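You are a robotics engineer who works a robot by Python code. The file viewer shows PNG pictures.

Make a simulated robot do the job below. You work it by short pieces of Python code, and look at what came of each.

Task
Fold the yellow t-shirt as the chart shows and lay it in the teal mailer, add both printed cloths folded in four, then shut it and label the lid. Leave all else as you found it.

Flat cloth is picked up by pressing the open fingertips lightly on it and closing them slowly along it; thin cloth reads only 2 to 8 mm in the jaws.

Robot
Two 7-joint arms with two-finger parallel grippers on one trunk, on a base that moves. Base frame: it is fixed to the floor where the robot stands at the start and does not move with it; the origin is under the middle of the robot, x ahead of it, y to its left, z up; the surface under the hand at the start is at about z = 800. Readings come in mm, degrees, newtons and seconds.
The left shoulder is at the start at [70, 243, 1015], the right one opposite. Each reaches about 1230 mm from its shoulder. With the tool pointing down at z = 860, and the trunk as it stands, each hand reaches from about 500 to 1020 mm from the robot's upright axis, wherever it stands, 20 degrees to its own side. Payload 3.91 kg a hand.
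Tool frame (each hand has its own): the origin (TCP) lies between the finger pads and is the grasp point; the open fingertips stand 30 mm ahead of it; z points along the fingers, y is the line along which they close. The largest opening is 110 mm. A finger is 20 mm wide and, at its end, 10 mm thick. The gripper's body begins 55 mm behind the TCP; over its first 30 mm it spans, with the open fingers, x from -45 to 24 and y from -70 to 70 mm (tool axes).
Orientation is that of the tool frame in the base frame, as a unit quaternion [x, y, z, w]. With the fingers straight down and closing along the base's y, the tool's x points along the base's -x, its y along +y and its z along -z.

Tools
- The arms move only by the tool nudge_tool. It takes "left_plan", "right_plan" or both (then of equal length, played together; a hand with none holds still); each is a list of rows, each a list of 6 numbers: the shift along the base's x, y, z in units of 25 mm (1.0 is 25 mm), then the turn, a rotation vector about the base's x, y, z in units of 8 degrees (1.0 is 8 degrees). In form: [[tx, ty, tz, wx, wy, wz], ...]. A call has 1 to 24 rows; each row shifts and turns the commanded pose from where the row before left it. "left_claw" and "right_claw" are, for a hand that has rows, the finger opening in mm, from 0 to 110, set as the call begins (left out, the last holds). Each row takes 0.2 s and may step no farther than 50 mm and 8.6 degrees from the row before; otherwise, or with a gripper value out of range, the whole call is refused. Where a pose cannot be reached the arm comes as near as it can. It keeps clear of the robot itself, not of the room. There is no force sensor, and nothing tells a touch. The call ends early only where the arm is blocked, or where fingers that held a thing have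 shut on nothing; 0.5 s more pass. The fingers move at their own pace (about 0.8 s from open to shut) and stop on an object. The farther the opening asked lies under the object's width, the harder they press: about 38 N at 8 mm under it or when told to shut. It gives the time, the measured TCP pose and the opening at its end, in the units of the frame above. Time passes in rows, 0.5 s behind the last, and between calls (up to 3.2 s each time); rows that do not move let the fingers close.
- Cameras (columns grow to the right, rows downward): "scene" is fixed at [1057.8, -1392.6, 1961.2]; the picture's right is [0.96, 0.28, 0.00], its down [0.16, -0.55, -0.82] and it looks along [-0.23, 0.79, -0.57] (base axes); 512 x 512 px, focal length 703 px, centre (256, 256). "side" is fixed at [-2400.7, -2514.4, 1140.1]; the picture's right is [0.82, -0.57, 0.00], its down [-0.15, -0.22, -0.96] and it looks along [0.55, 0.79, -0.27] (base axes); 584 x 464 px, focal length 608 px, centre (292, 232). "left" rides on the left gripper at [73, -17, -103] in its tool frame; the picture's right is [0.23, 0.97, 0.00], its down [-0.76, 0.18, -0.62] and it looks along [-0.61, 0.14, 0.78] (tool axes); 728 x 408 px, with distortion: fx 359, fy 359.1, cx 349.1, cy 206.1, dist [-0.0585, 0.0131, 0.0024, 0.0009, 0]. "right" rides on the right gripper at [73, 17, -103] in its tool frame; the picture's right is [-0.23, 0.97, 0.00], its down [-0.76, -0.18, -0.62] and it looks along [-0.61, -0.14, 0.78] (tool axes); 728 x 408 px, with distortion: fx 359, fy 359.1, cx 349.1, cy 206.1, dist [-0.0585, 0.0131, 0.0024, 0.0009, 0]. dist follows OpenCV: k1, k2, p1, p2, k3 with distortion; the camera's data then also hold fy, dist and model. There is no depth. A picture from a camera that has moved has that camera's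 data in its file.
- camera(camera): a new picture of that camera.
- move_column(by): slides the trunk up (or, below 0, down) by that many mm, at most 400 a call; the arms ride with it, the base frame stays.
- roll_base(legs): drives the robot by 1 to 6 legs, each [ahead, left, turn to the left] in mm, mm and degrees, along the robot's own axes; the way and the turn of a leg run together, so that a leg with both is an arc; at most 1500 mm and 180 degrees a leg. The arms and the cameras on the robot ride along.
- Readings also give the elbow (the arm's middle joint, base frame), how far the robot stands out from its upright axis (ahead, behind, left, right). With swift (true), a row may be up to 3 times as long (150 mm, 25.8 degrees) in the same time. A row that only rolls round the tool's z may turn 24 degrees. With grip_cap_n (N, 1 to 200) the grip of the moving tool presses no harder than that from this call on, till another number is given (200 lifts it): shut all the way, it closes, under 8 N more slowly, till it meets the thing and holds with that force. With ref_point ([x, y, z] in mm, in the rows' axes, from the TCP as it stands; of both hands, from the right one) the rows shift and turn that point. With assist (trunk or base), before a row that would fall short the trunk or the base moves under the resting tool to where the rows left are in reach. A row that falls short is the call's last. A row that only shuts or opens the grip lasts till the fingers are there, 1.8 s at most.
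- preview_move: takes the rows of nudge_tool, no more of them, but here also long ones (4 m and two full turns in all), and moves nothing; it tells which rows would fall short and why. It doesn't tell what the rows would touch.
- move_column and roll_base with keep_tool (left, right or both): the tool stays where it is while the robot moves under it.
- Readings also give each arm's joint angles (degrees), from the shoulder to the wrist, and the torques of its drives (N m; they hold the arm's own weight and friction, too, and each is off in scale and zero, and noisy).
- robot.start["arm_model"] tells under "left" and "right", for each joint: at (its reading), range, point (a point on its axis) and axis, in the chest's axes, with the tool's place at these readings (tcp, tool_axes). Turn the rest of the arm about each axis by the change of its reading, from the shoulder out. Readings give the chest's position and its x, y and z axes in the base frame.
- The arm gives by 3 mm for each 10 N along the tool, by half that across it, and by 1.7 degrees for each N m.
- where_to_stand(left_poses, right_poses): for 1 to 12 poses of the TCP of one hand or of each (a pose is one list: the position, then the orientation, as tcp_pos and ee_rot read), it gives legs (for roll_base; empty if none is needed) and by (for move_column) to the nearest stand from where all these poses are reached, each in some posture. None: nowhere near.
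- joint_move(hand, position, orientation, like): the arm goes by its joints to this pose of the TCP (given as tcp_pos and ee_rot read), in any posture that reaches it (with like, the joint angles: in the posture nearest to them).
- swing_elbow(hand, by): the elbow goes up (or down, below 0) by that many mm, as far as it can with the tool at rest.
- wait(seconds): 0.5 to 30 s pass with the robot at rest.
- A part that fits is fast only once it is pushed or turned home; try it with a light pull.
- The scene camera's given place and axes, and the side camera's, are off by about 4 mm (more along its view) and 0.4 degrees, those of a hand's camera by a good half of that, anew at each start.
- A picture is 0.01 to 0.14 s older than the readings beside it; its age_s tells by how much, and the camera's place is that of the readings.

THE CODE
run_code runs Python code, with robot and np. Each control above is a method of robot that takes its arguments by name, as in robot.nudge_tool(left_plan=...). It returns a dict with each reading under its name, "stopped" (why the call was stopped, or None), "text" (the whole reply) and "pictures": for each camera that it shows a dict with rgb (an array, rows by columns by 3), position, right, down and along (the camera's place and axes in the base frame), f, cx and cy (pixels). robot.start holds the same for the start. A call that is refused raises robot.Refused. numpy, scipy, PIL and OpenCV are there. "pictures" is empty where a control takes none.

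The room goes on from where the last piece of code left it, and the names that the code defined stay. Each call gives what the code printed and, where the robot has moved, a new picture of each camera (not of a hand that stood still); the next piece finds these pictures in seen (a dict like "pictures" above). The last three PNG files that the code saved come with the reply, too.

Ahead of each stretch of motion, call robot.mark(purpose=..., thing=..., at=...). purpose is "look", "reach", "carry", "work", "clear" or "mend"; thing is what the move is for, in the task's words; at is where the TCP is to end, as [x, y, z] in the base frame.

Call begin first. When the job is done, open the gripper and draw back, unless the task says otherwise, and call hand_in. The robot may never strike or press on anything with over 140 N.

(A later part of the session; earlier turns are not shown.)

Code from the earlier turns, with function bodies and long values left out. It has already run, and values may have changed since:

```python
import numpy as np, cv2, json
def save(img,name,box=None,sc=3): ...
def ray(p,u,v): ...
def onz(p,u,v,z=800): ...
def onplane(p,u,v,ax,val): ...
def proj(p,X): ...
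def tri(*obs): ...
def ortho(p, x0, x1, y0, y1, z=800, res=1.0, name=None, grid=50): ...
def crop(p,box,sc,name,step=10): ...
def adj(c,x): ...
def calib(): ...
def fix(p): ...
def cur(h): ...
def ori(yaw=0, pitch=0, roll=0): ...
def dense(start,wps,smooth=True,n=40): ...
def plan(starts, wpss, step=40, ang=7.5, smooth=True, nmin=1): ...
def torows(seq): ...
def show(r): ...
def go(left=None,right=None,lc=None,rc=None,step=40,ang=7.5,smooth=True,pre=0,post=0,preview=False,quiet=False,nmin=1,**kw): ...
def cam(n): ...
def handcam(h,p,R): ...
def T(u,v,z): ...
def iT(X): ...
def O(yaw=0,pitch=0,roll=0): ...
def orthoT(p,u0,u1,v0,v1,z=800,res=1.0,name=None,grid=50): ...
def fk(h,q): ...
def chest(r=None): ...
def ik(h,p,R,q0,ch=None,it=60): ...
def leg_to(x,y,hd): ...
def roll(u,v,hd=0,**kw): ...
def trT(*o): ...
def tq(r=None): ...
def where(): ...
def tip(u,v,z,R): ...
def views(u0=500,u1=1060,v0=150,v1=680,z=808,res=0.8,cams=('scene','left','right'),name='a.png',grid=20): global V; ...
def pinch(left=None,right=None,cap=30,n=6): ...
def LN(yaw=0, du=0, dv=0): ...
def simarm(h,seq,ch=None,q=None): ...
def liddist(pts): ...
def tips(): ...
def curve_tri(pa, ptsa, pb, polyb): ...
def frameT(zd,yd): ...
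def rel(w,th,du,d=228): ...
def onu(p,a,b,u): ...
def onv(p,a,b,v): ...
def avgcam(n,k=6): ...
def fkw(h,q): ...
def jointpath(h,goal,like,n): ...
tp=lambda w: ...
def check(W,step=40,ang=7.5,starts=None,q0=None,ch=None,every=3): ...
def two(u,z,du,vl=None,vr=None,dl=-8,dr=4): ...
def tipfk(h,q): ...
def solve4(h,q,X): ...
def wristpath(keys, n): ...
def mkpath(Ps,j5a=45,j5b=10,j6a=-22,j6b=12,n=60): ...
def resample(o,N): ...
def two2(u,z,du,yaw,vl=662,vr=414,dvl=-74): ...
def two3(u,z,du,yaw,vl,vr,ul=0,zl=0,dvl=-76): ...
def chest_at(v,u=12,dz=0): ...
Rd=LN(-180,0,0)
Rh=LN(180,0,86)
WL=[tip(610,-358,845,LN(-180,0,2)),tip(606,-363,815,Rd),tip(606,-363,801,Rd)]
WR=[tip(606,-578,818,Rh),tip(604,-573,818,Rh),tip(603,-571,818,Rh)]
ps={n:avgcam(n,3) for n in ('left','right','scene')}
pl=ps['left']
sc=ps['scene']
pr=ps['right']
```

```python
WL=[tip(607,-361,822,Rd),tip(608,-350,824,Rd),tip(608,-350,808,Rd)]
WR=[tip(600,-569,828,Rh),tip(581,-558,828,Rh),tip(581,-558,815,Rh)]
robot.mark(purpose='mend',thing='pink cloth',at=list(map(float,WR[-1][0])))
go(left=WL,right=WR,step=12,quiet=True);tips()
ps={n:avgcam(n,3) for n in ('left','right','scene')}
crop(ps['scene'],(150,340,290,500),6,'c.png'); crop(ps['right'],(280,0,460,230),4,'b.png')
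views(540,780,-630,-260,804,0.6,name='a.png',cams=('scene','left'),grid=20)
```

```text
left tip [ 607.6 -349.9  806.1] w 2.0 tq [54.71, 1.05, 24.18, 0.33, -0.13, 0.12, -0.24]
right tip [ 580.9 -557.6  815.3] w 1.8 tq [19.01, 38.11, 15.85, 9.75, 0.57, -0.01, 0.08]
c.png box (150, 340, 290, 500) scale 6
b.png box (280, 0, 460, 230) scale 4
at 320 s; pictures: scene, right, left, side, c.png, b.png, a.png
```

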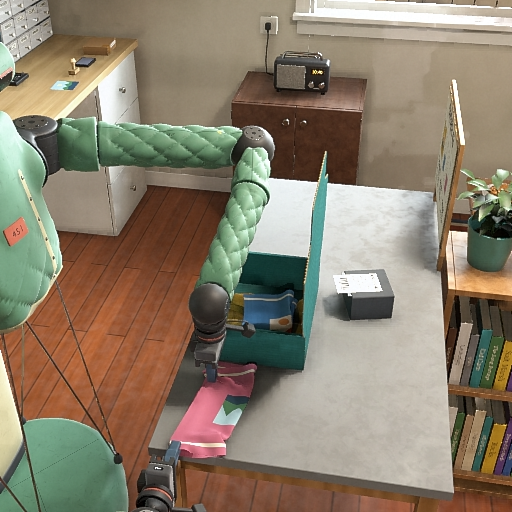

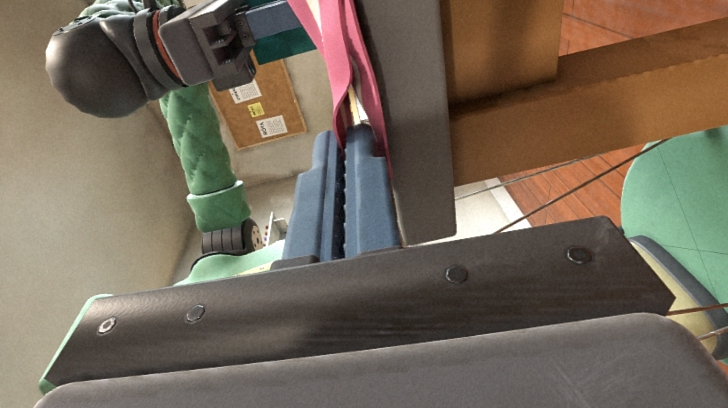

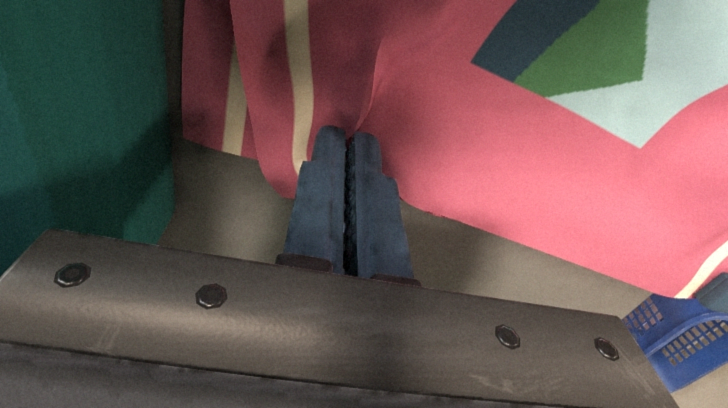

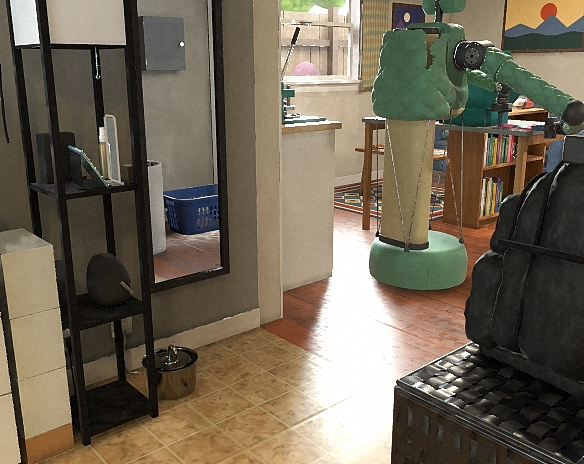

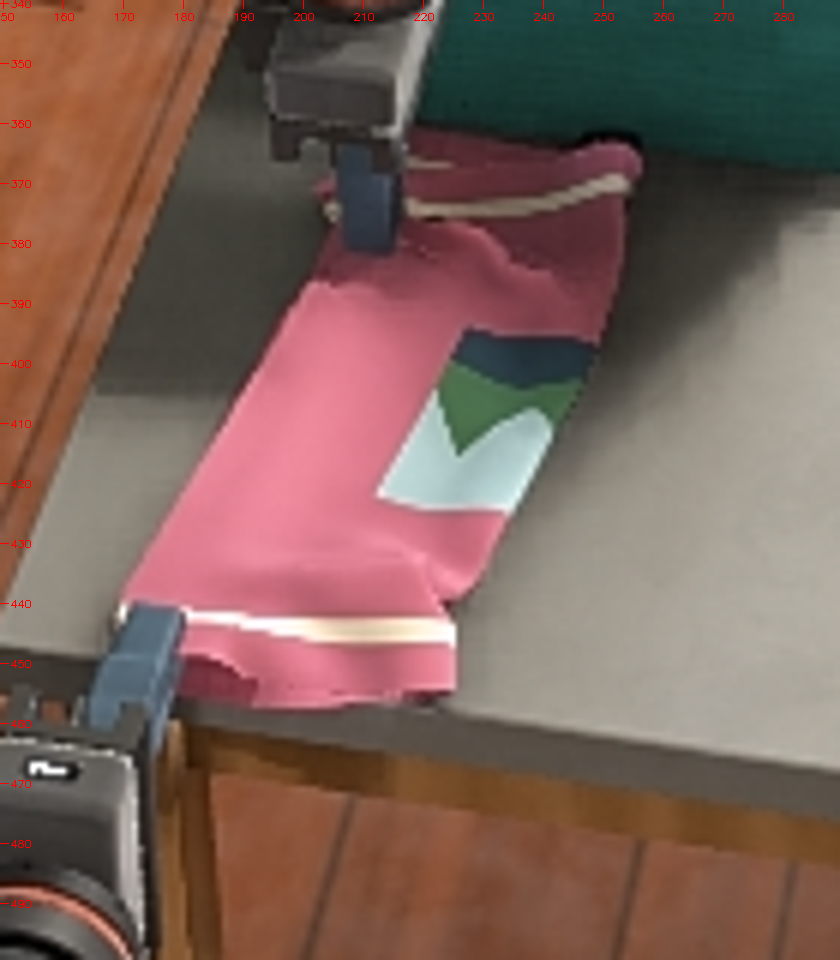

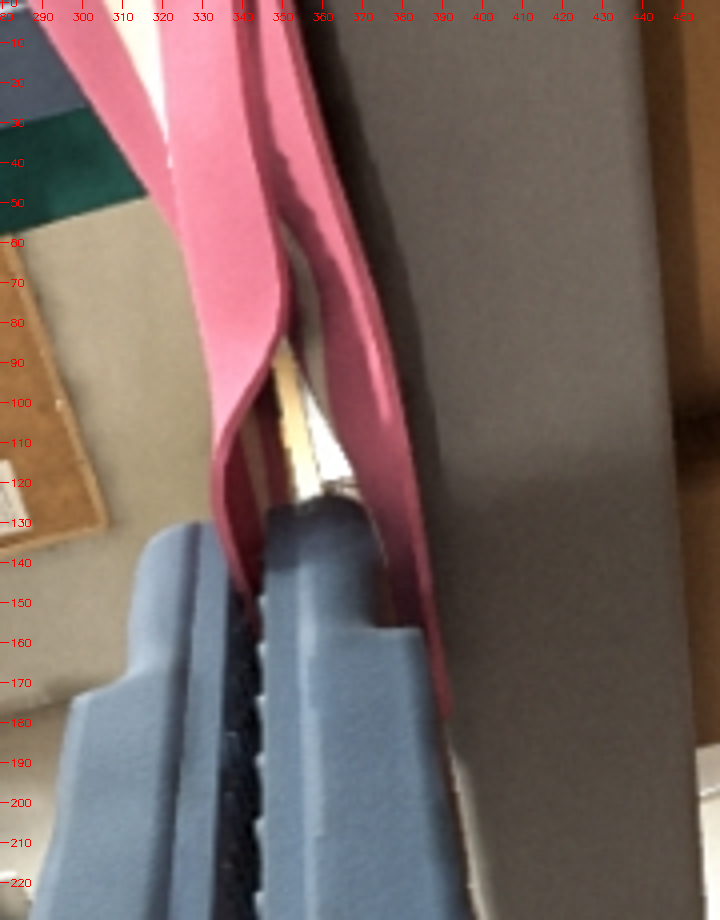

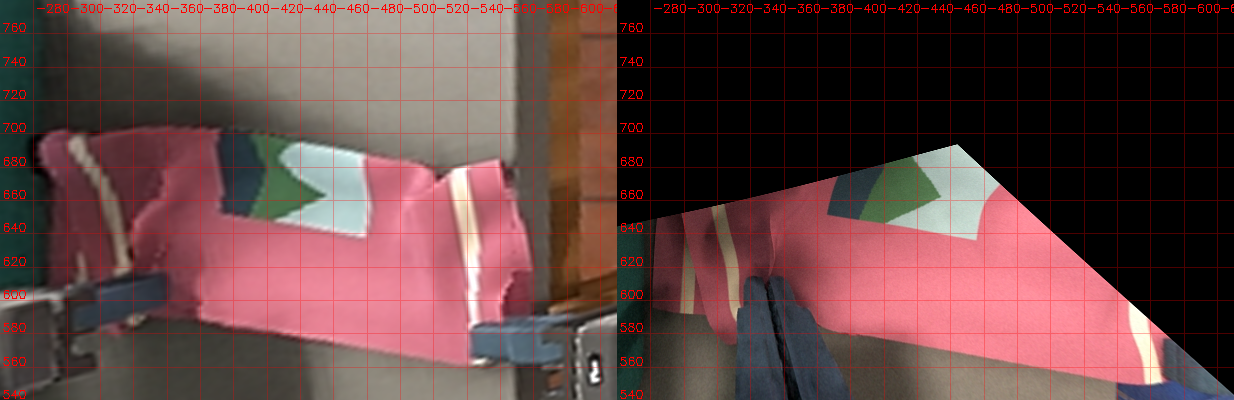

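```python
robot.mark(purpose='mend',thing='pink cloth',at=list(map(float,tip(625,-531,801,Rd)[0])))
WL=[tip(609,-352,832,Rd),tip(620,-440,845,Rd),tip(627,-512,822,Rd),tip(627,-515,801,Rd),tip(626,-531,801,Rd)]
WR=[tip(580,-580,815,Rh),tip(592,-615,812,Rh),tip(618,-628,803,Rh),tip(622,-628,802,Rh),tip(622,-628,802,Rh)]
go(left=WL,right=WR,lc=22,rc=15,pre=2,step=np.array([16,30,30,14,9]),quiet=True);tips()
ps={n:avgcam(n,3) for n in ('left','right','scene')}
crop(ps['scene'],(150,340,290,500),6,'c.png'); crop(ps['right'],(280,0,460,230),4,'b.png')
views(540,780,-630,-260,804,0.6,name='a.png',cams=('scene','left'),grid=20)
```

```text
left tip [ 626.8 -530.8  801.9] w 22.0 tq [54.21, -2.13, 24.45, -0.15, -0.28, -0.13, -0.24]
right tip [ 622.  -628.5  801.2] w 14.8 tq [22.19, 39.87, 16.26, 9.5, 0.72, -0.05, 0.09]
c.png box (150, 340, 290, 500) scale 6
b.png box (280, 0, 460, 230) scale 4
at 324 s; pictures: scene, right, left, side, c.png, b.png, a.png
```

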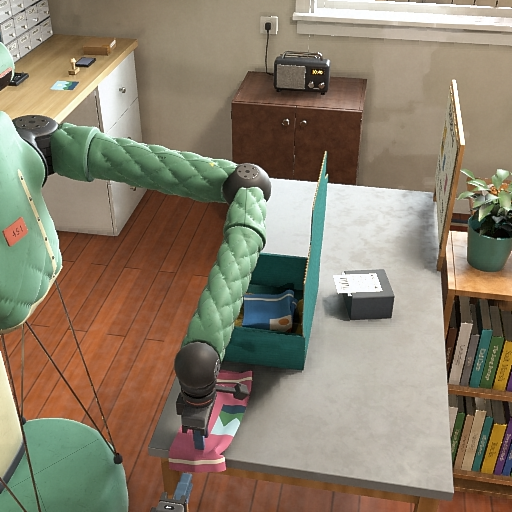

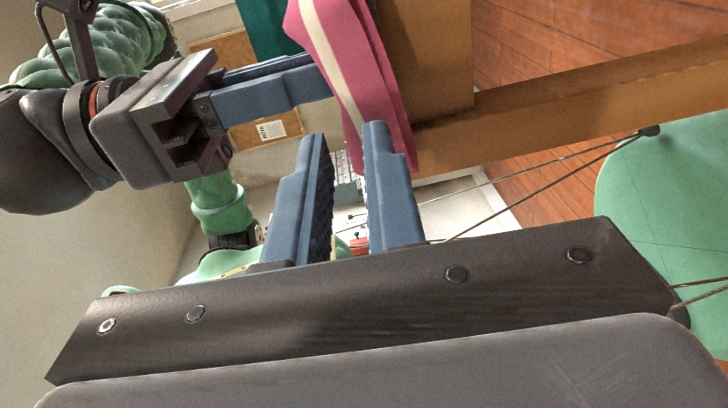

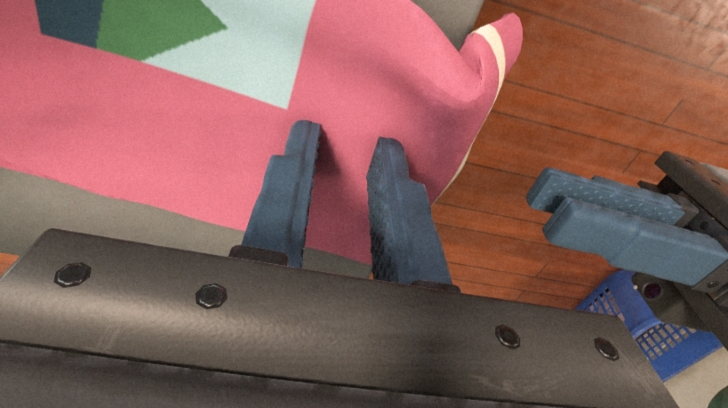

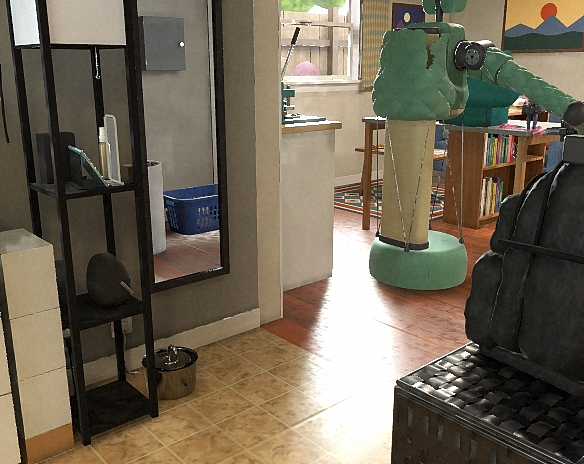

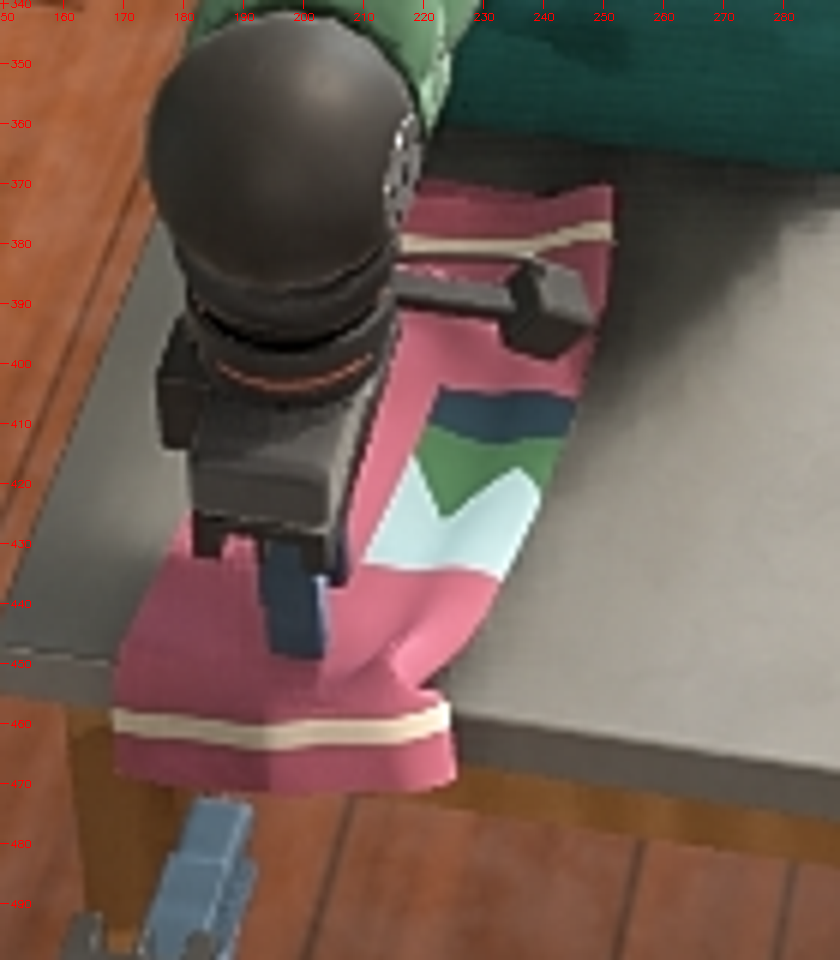

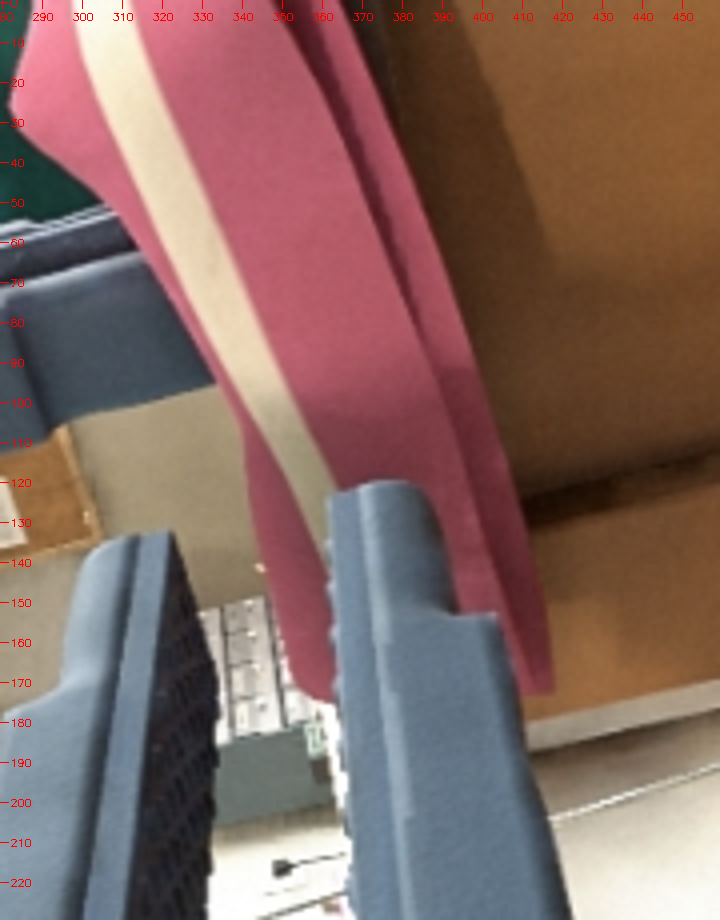

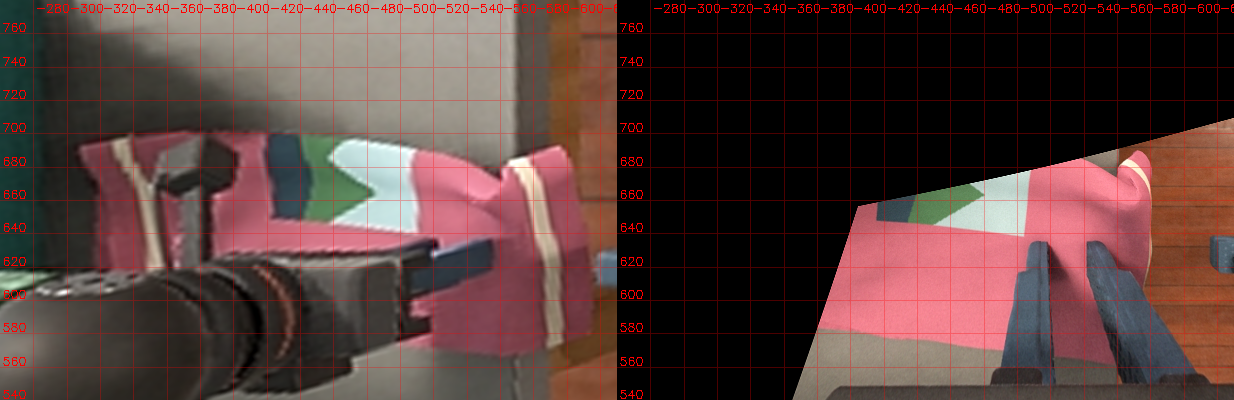

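```python
pr=ps['right'];sc=ps['scene']
print('top');curve_tri(pr,[(353,2),(368,38),(381,75),(393,108),(412,170)],sc,[(168.5,468),(180,470),(195,471.5),(212,471),(225,469.5)])
for a in ((366,2),(381,42),(395,80),(410,125),(418,172)): print(a,[onv(pr,*a,v).round(0) for v in (-578,-586)])
print('stripe');curve_tri(pr,[(308,2),(325,50),(345,95)],sc,[(168.5,459.5),(180,461),(195,462),(212,461),(224,459)])
```

```text
top
(353, 2) [ 670.2 -587.2  784.6] [0.1, 0.1]
(368, 38) [ 654.  -589.   781.4] [0.2, 0.2]
(381, 75) [ 636.5 -590.7  778.8] [0.2, 0.2]
(393, 108) [ 619.1 -591.1  775.9] [0.2, 0.2]
(412, 170) [ 577.  -587.9  770.7] [0.2, 0.2]
(366, 2) [array([ 667., -578.,  778.]), array([ 669., -586.,  779.])]
(381, 42) [array([ 648., -578.,  775.]), array([ 650., -586.,  776.])]
(395, 80) [array([ 628., -578.,  771.]), array([ 631., -586.,  772.])]
(410, 125) [array([ 601., -578.,  767.]), array([ 605., -586.,  768.])]
(418, 172) [array([ 568., -578.,  766.]), array([ 574., -586.,  767.])]
stripe
(308, 2) [ 673.7 -575.4  804.3] [0.2, 0.2]
(325, 50) [ 652.4 -581.   802.1] [0.3, 0.3]
(345, 95) [ 629.1 -583.7  798. ] [0.2, 0.2]
at 324 s; pictures: none, as the robot has not moved
```

```python
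Rg=frameT((0.10,0.99,-0.06),(0,0,-1))
robot.mark(purpose='reach',thing='pink cloth',at=list(map(float,tip(631,-570,800,Rg)[0])))
WL=[tip(627.5,-521,801,Rd),tip(628.5,-512,801,Rd),tip(628.5,-512,801,Rd),tip(628.5,-512,801,Rd)]
WR=[tip(624,-626,798,Rh),tip(626,-620,797,Rg),tip(628,-596,797,Rg),tip(631,-570.5,799,Rg)]
go(left=WL,right=WR,rc=48,step=np.array([6,6,16,14]),quiet=True);tips()
ps={n:avgcam(n,3) for n in ('left','right','scene')}
crop(ps['scene'],(150,340,290,500),6,'c.png'); crop(ps['right'],(240,0,480,260),4,'b.png')
```

```text
left tip [ 627.7 -513.2  801.8] w 22.0 tq [53.73, -0.23, 21.64, -0.27, -0.27, 0.29, -0.23]
right tip [ 631.5 -569.9  799.8] w 47.8 tq [20.24, 37.09, 15.6, 10.21, 0.7, 0.03, 0.05]
c.png box (150, 340, 290, 500) scale 6
b.png box (240, 0, 480, 260) scale 4
at 325 s; pictures: scene, right, left, side, c.png, b.png
```

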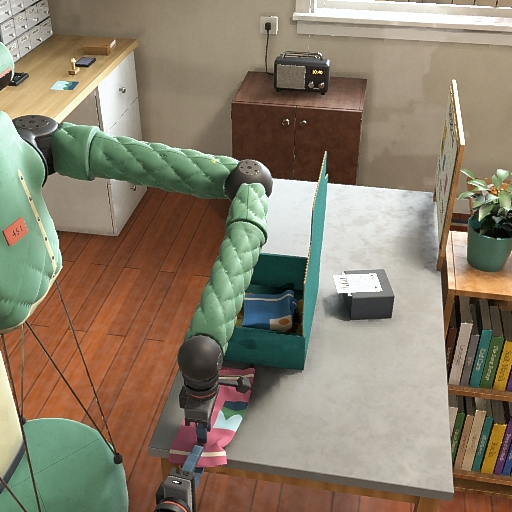

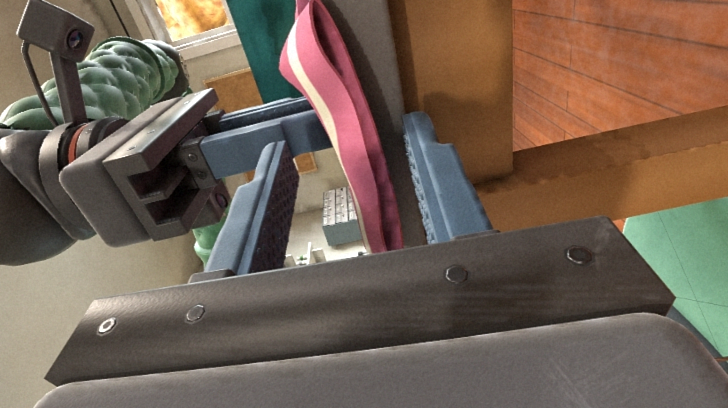

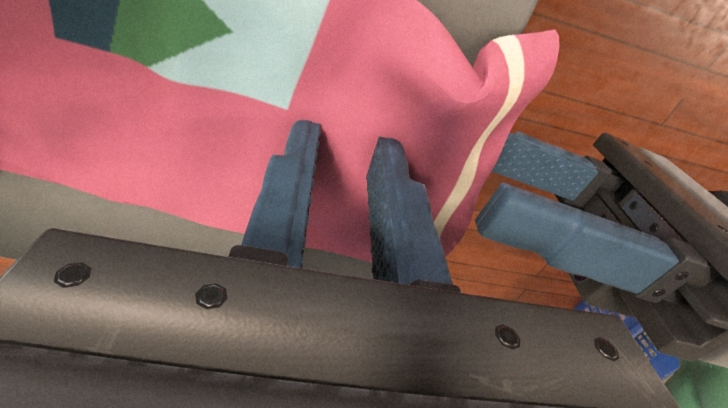

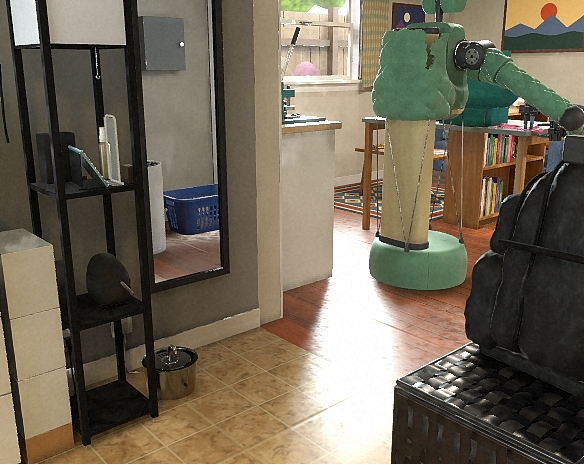

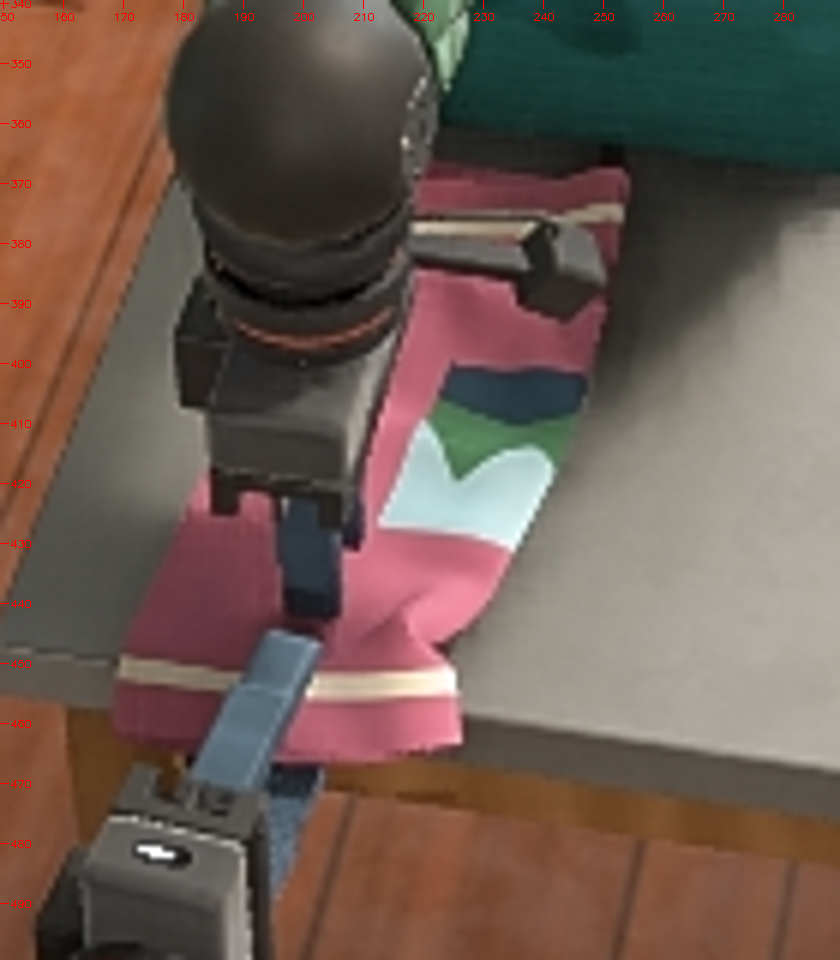

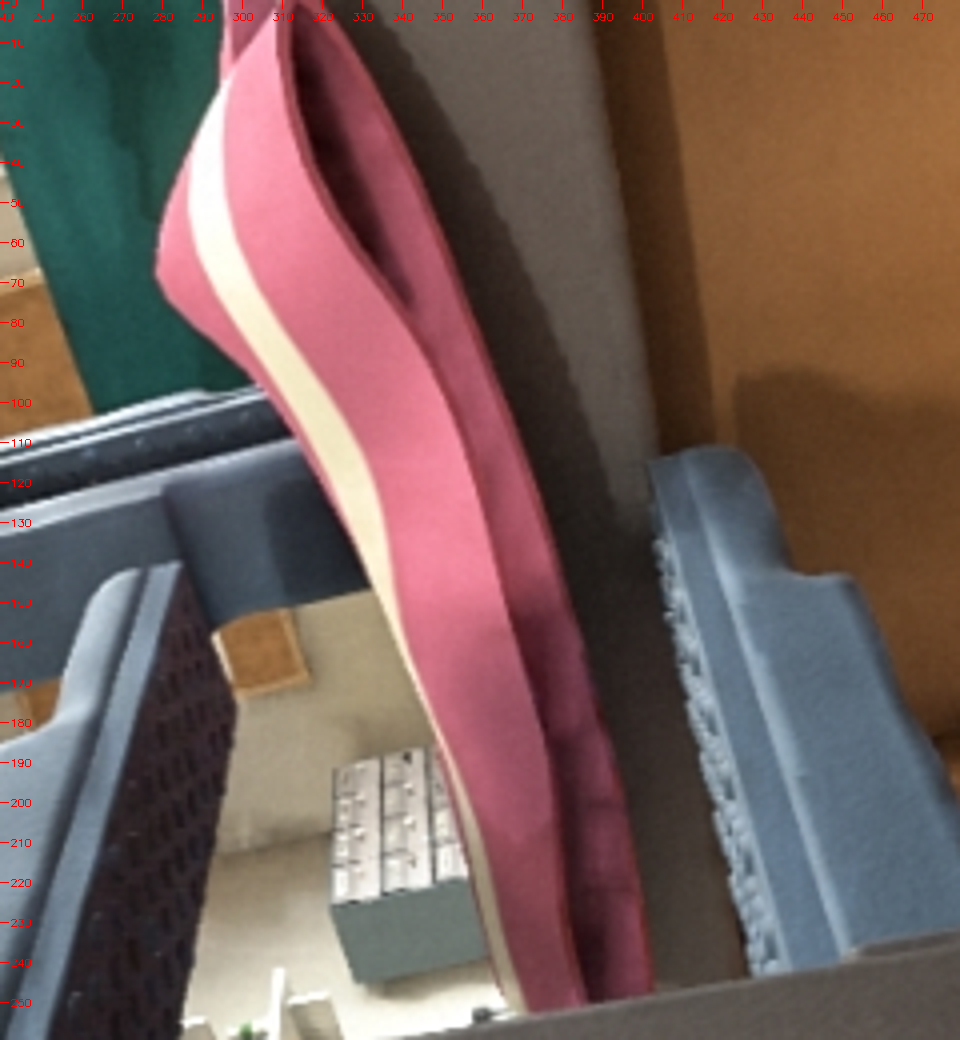

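```python
robot.mark(purpose='reach',thing='pink cloth',at=list(map(float,tip(631,-571,802,Rg)[0])))
go(right=[tip(631,-571,802,Rg)],rc=0,grip_cap_n=30,post=5,quiet=True);tips()
p1=cam('right');crop(p1,(240,0,480,260),4,'b.png')
Ru=LN(180,0,0)
WR=[tip(631,-574,812,frameT((0.09,0.98,-0.13),(0,0,-1))),tip(633,-560,876,LN(180,0,60)),tip(640,-495,990,LN(180,0,34)),tip(652,-410,1108,LN(180,0,12)),tip(667,-335,1195,LN(180,0,2)),tip(675,-270,1205,Ru),tip(675,-222,1175,Ru)]
WL=[tip(628,-510,850,Rd),tip(626,-420,985,LN(-180,0,-4)),tip(622,-250,1060,LN(-180,0,-10)),tip(620,-70,1080,LN(-180,0,-16)),tip(620,80,1080,LN(-180,0,-22)),tip(620,180,1080,LN(-180,0,-25)),tip(620,230,1080,LN(-180,0,-25))]
seq,res=check({'left':WL,'right':WR},step=42,every=4)
pv=go(left=WL,right=WR,step=42,preview=True)
```

```text
left tip [ 627.7 -513.2  801.8] w 22.0 tq [53.8, -0.49, 21.56, -0.44, -0.25, 0.36, -0.29]
right tip [ 630.9 -571.1  801.8] w 2.6 tq [20.92, 37.55, 15.97, 10.3, 0.51, -0.12, -0.01]
b.png box (240, 0, 480, 260) scale 4
left 23 maxerr 0.09 min lid 176
   0 [  85.    4. -104.   96.  -96.   76.   94.] elb [ 624.  -28. 1148.] wr [ 628. -512. 1022.]
   4 [ 94.  12. -97. 106. -88.  80.  94.] elb [ 620.   53. 1230.] wr [ 627. -444. 1172.]
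   8 [ 97.  29. -91. 117. -83.  81.  88.] elb [ 572.  205. 1263.] wr [ 624. -293. 1257.]
   12 [ 97.  49. -88. 125. -78.  81.  76.] elb [ 465.  359. 1252.] wr [ 621. -116. 1288.]
   16 [ 95.  68. -85. 125. -73.  81.  57.] elb [ 321.  463. 1227.] wr [ 620.   66. 1289.]
   20 [ 93.  82. -84. 117. -66.  83.  36.] elb [ 197.  506. 1213.] wr [ 620.  247. 1280.]
   22 [ 93.  86. -85. 112. -64.  86.  28.] elb [ 162.  512. 1210.] wr [ 620.  323. 1279.]
right 23 maxerr 0.16 min lid 203
   0 [  8.  60. -28. 102. -33.  60.  -9.] elb [ 152. -966.  915.] wr [ 609. -790.  815.]
   4 [ 21.  68. -36. 110. -49.  58.   9.] elb [  187. -1001.   996.] wr [ 627. -768.  940.]
   8 [ 41.  67. -44. 120. -73.  68.  40.] elb [ 255. -996. 1035.] wr [ 637. -679. 1100.]
   12 [ 62.  54. -50. 122. -84.  92.  64.] elb [ 392. -931. 1059.] wr [ 645. -543. 1249.]
   16 [ 79.  39. -56. 117. -84. 111.  77.] elb [ 517. -825. 1135.] wr [ 658. -407. 1372.]
   20 [ 89.  27. -63. 108. -82. 115.  82.] elb [ 577. -729. 1205.] wr [ 673. -289. 1424.]
   22 [ 88.  21. -66. 106. -85. 113.  85.] elb [ 598. -675. 1196.] wr [ 675. -222. 1395.]
22 rows; every row is in reach
at 327 s; pictures: scene, right, side, b.png
```

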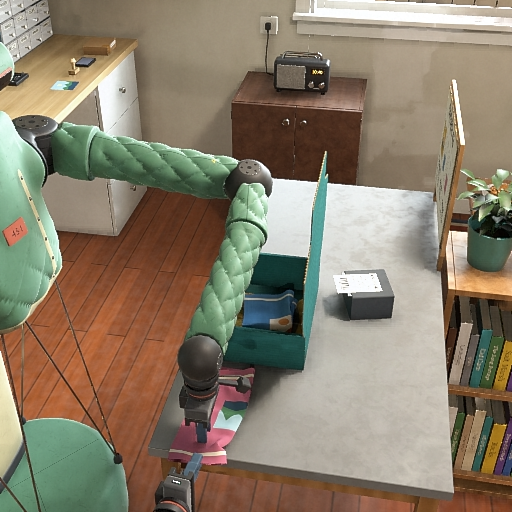

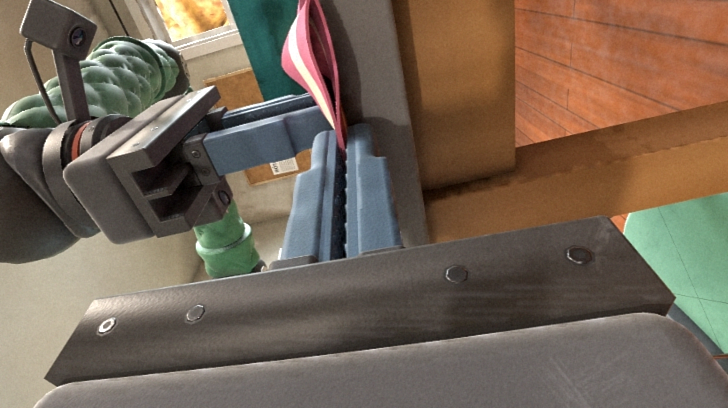

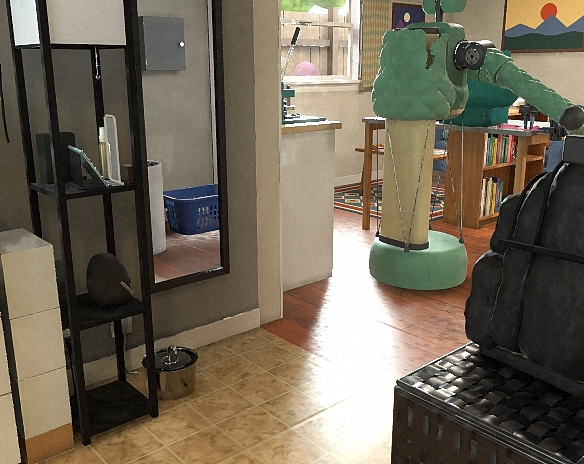

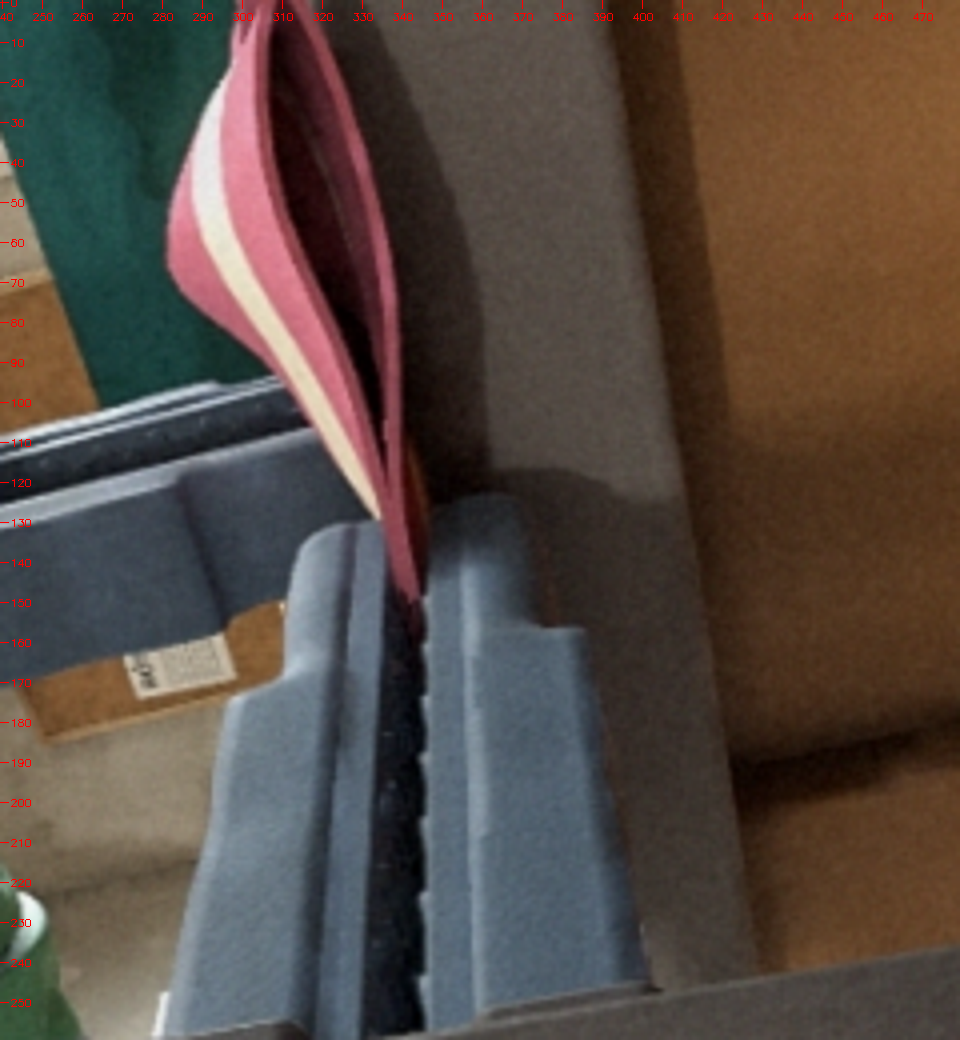

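```python
robot.mark(purpose='carry',thing='pink cloth',at=list(map(float,WR[-1][0])))
go(left=WL,right=WR,step=np.array([30,42,42,42,42,38,30])); tips()
for _ in range(14): cam('side')
ps={n:avgcam(n,3) for n in ('left','right','scene')}
crop(ps['scene'],(190,170,320,380),4.5,'a.png')
```

```text
23 rows
left [593.2, 306.7, 1105.4] [0.975, 0.049, 0.015, 0.216] w 22.0 J [93.4, 86.5, -83.6, 113.8, -64.5, 86.2, 28.8] elb [103.0, 532.0, 1206.0]
right [695.0, -151.1, 1204.0] [0.999, 0.053, 0.0, 0.0] w 2.6 J [104.5, 26.2, -84.4, 107.4, -74.4, 97.1, 82.3] elb [635.0, -650.0, 1326.0]
t 332.9 stopped None base [37.6, -260.9, 5.6] chest [49.2, -252.8, 1196.8]
left tip [ 621.8  231.4 1078.2] w 22.0 tq [25.61, -1.89, 26.63, -1.61, 0.38, -0.09, -0.33]
right tip [ 675.8 -221.7 1174. ] w 2.6 tq [47.87, 1.44, 18.74, -1.82, -0.28, -0.07, 0.09]
a.png box (190, 170, 320, 380) scale 4.5
at 333 s; pictures: scene, right, left, side, a.png
```

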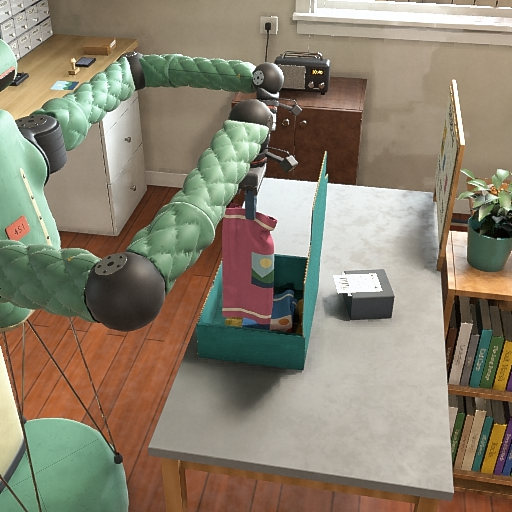

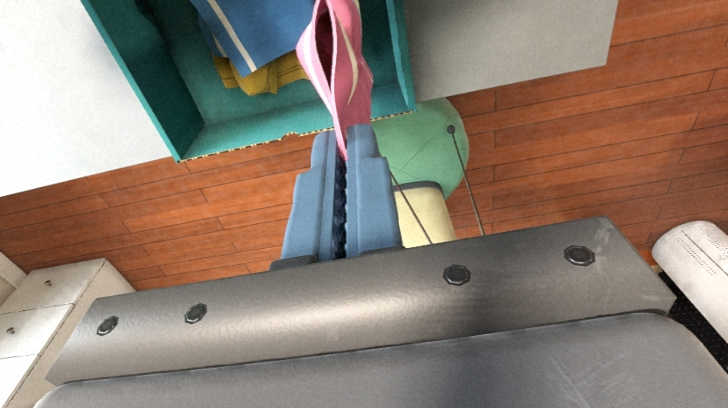

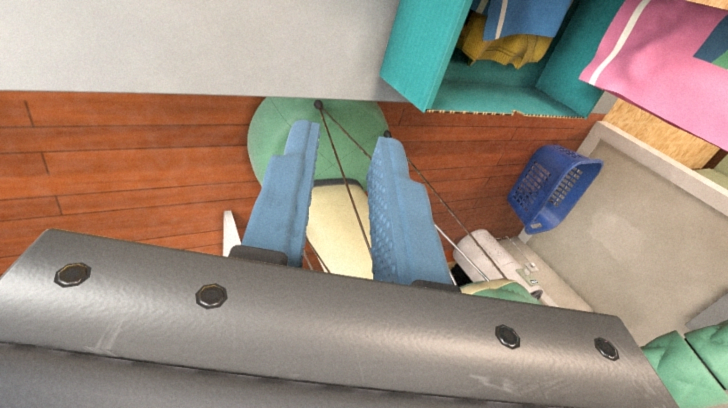

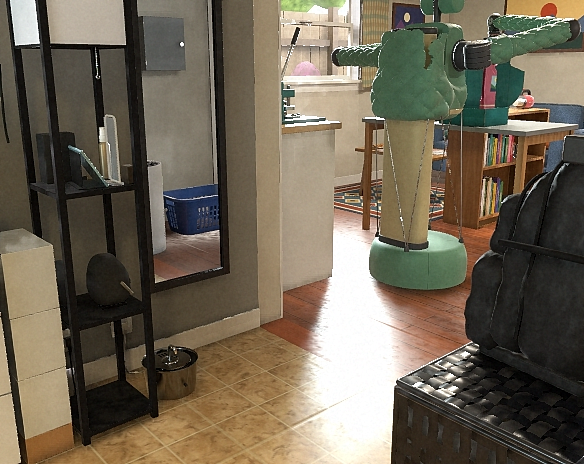

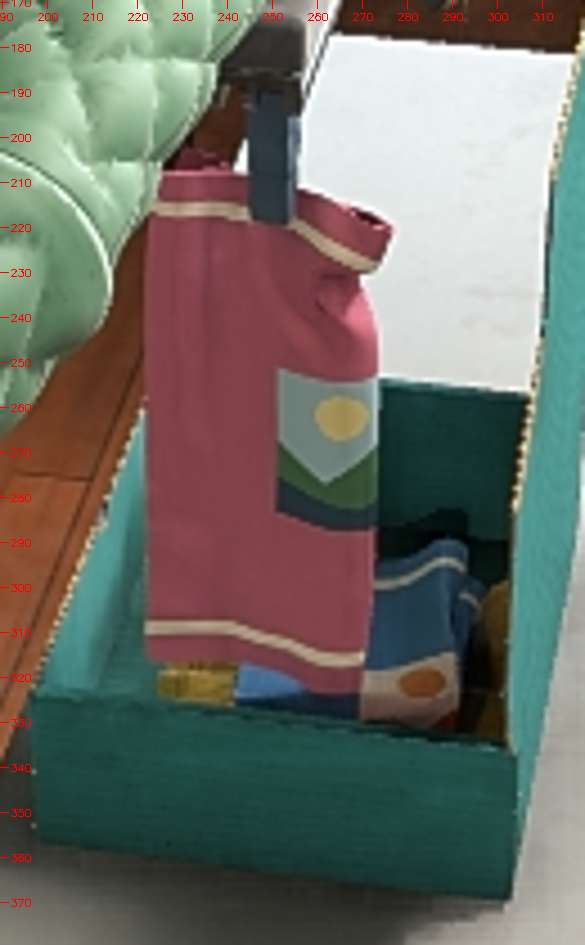

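```python
sc=ps['scene'];pl=ps['left'];pr=ps['right']
crop(pl,(460,0,728,150),4,'a.png')
print('corner',trT((sc,222,316.3),(pl,580.5,77)))
print('fold bottom',[onv(sc,269.5,323.5,v).round(0) for v in (-245,-230,-215)])
print('blue',[iT(onz(sc,*a,z)).round(0) for a,z in (((242,317),852),((290,289),845),((291,315),855),((290,328),858),((242,325),858))])
print('blue R',[iT(onz(pr,*a,850)).round(0) for a in ((243,74),(296,48),(205,15))])
```

```text
a.png box (460, 0, 728, 150) scale 4
corner (array([ 608.4, -229.8,  891.6]), [2.1, 2.1])
fold bottom [array([ 723., -245.,  901.]), array([ 721., -230.,  888.]), array([ 719., -215.,  875.])]
blue [array([ 644., -176.,  852.]), array([744., -32., 845.]), array([ 762., -150.,  855.]), array([ 767., -202.,  858.]), array([ 651., -213.,  858.])]
blue R [array([634., -75., 850.]), array([ 649., -150.,  850.]), array([710., -58., 850.])]
at 333 s; pictures: a.png
```

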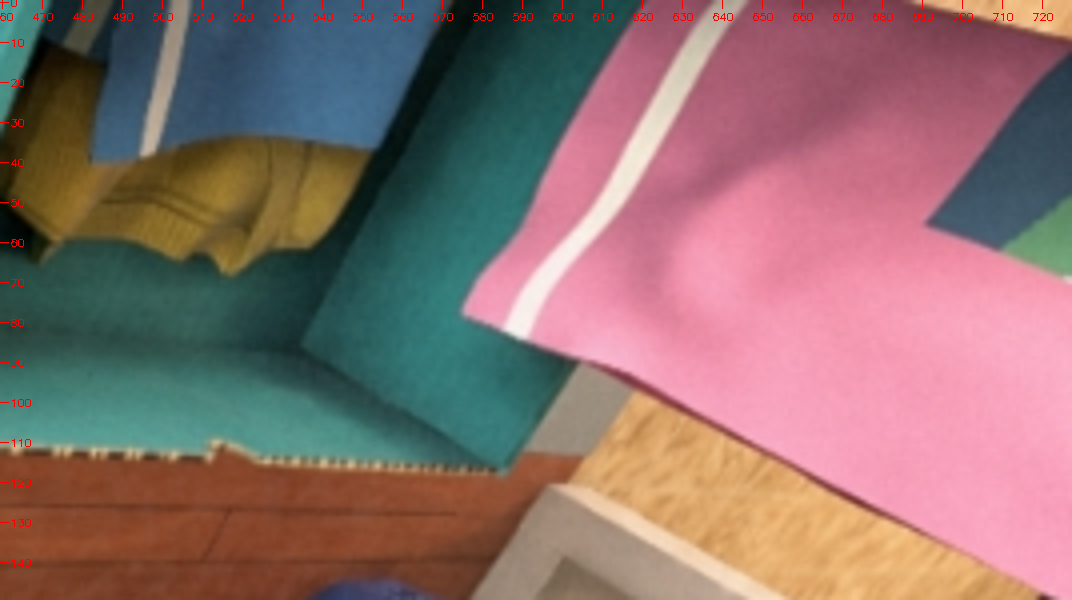

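```python
print('camera corner',onv(sc,299,163,-205).round(0),'lid edge',[onv(sc,*a,-280).round(0) for a in ((304,335),(309,262))],[onv(sc,*a,36).round(0) for a in ((325.5,152),)])
U=690
WR=[tip(U-3,-192,1140,Ru),tip(U,-140,1105,Ru),tip(U,-88,1050,LN(180,0,-4)),tip(U,-58,990,Ru),tip(U,-85,945,LN(180,0,8)),tip(U,-130,915,LN(180,0,16)),tip(U,-170,886,LN(180,0,22))]
seq,res=check({'right':WR},step=22,every=30)
pv=go(right=WR,step=22,preview=True)
if 'every row' in pv['text']:
    robot.mark(purpose='work',thing='pink cloth',at=list(map(float,WR[-1][0])))
    go(right=WR,step=22,post=0); tips()
    ps={n:avgcam(n,3) for n in ('left','right','scene')}
    crop(ps['scene'],(190,220,320,380),6,'a.png');crop(ps['left'],(380,0,640,130),4,'b.png')
```

```text
camera corner [ 771. -205. 1302.] lid edge [array([ 808., -280.,  909.]), array([ 810., -280., 1111.])] [array([ 808.,   36., 1213.])]
right 20 maxerr 0.15 min lid 113
   0 [104.  26. -85. 106. -75.  97.  81.] elb [ 567. -705. 1324.] wr [ 676. -222. 1394.]
   19 [ 81.  29. -92. 109. -95.  65.  79.] elb [ 564. -736. 1125.] wr [ 690. -252. 1090.]
19 rows; every row is in reach
19 rows
left [592.7, 306.3, 1105.8] [0.975, 0.049, 0.015, 0.216] w 22.0 J [93.4, 86.6, -83.5, 113.8, -64.4, 86.2, 28.7] elb [102.0, 532.0, 1205.0]
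right [704.4, -110.0, 914.5] [0.98, 0.053, -0.008, -0.19] w 2.6 J [81.7, 29.6, -91.4, 110.4, -95.5, 65.5, 79.7] elb [637.0, -680.0, 1125.0]
t 339.2 stopped None base [37.6, -260.9, 5.6] chest [49.0, -253.8, 1196.1]
left tip [ 621.3  231.1 1078.6] w 22.0 tq [25.29, -1.83, 25.28, -2.4, 0.28, -0.03, -0.3]
right tip [ 689.4 -170.6  886.7] w 2.6 tq [48.06, 2.4, 18.9, 4.01, -0.12, -0.49, 0.05]
a.png box (190, 220, 320, 380) scale 6
b.png box (380, 0, 640, 130) scale 4
at 339 s; pictures: scene, right, side, a.png, b.png
```

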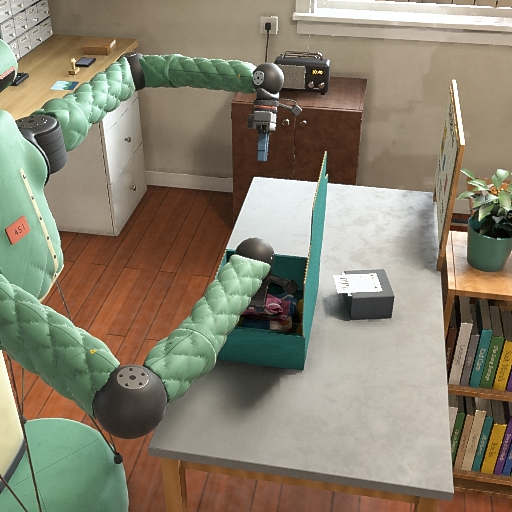

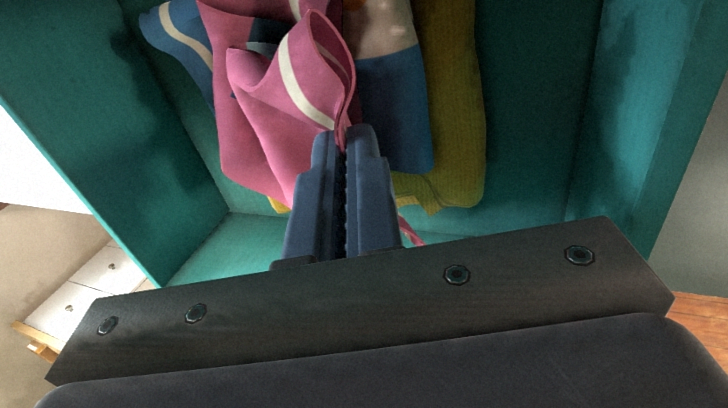

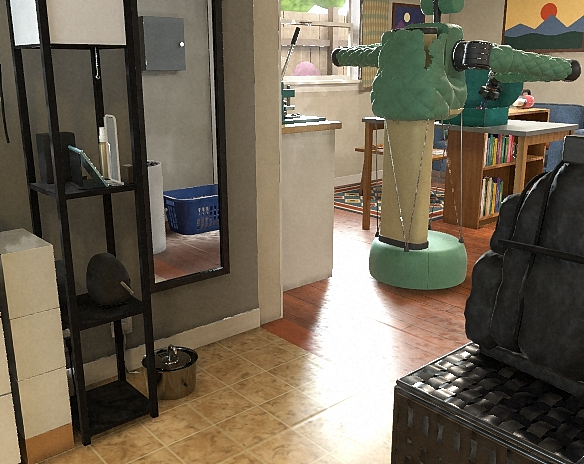

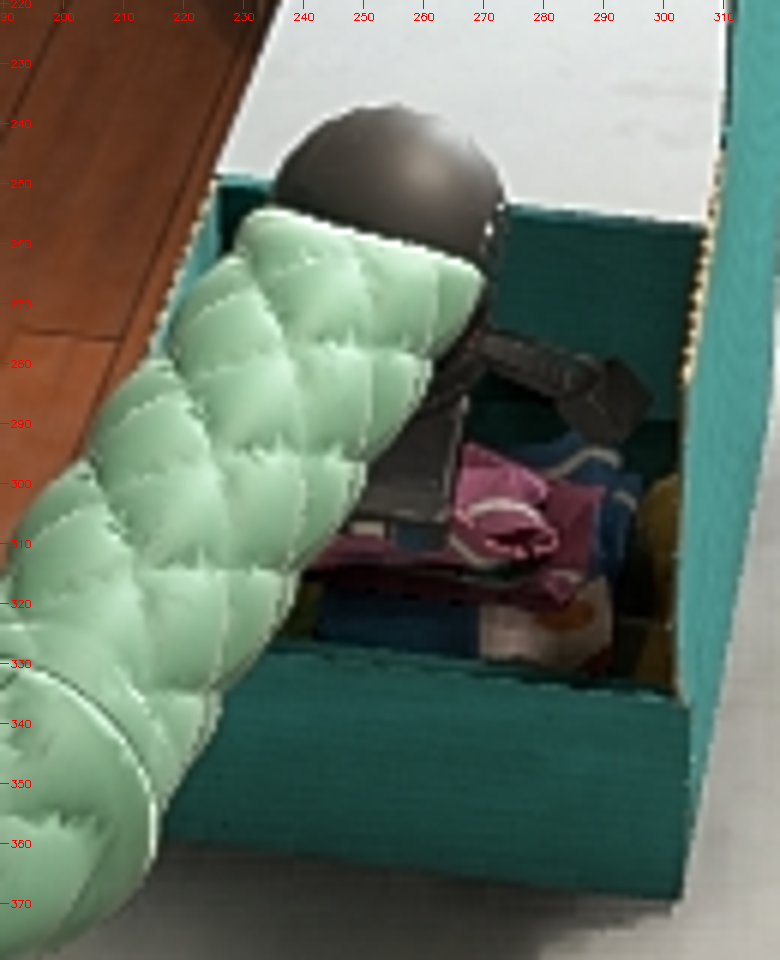

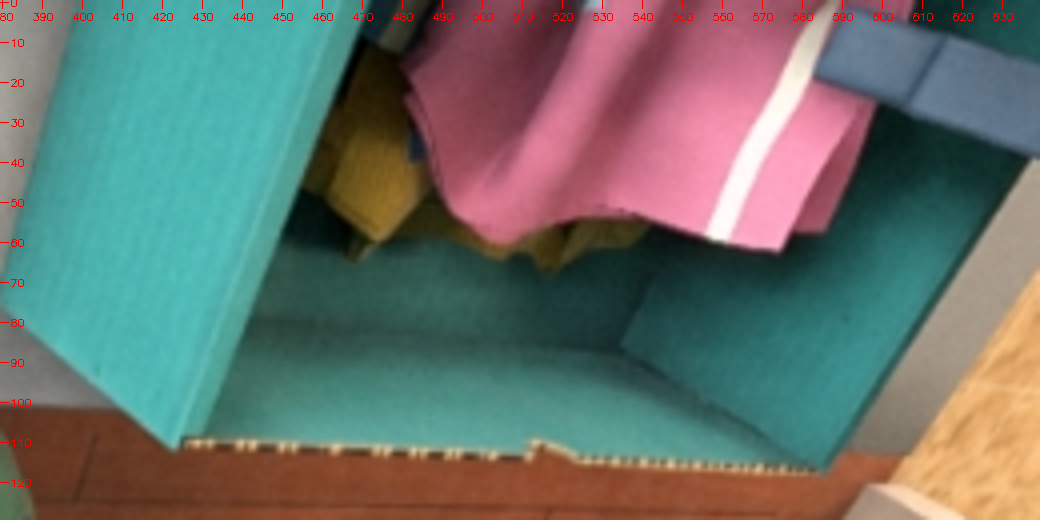

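```python
pr=ps['right'];pl=ps['left'];sc=ps['scene']
crop(pr,(130,0,500,260),3,'a.png')
views(560,820,-290,40,858,0.6,name='b.png',cams=('scene','right'),grid=20)
for a in ((358,60),(362,120),(197,2),(215,70),(222,172),(290,207),(434,173),(420,40),(395,172)):
    print(a,iT(onz(pr,*a,856)).round(0))
for a in ((240,315),(283,320),(289,301),(266,294),(283,310)): print('sc',a,iT(onz(sc,*a,860)).round(0))
```

```text
a.png box (130, 0, 500, 260) scale 3
(358, 60) [ 717. -169.  856.]
(362, 120) [ 688. -165.  856.]
(197, 2) [753. -95. 856.]
(215, 70) [721. -87. 856.]
(222, 172) [653. -54. 856.]
(290, 207) [626. -99. 856.]
(434, 173) [ 657. -197.  856.]
(420, 40) [ 722. -197.  856.]
(395, 172) [ 657. -177.  856.]
sc (240, 315) [ 640. -179.  860.]
sc (283, 320) [ 746. -178.  860.]
sc (289, 301) [ 750. -102.  860.]
sc (266, 294) [688. -84. 860.]
sc (283, 310) [ 741. -140.  860.]
at 339 s; pictures: a.png, b.png
```

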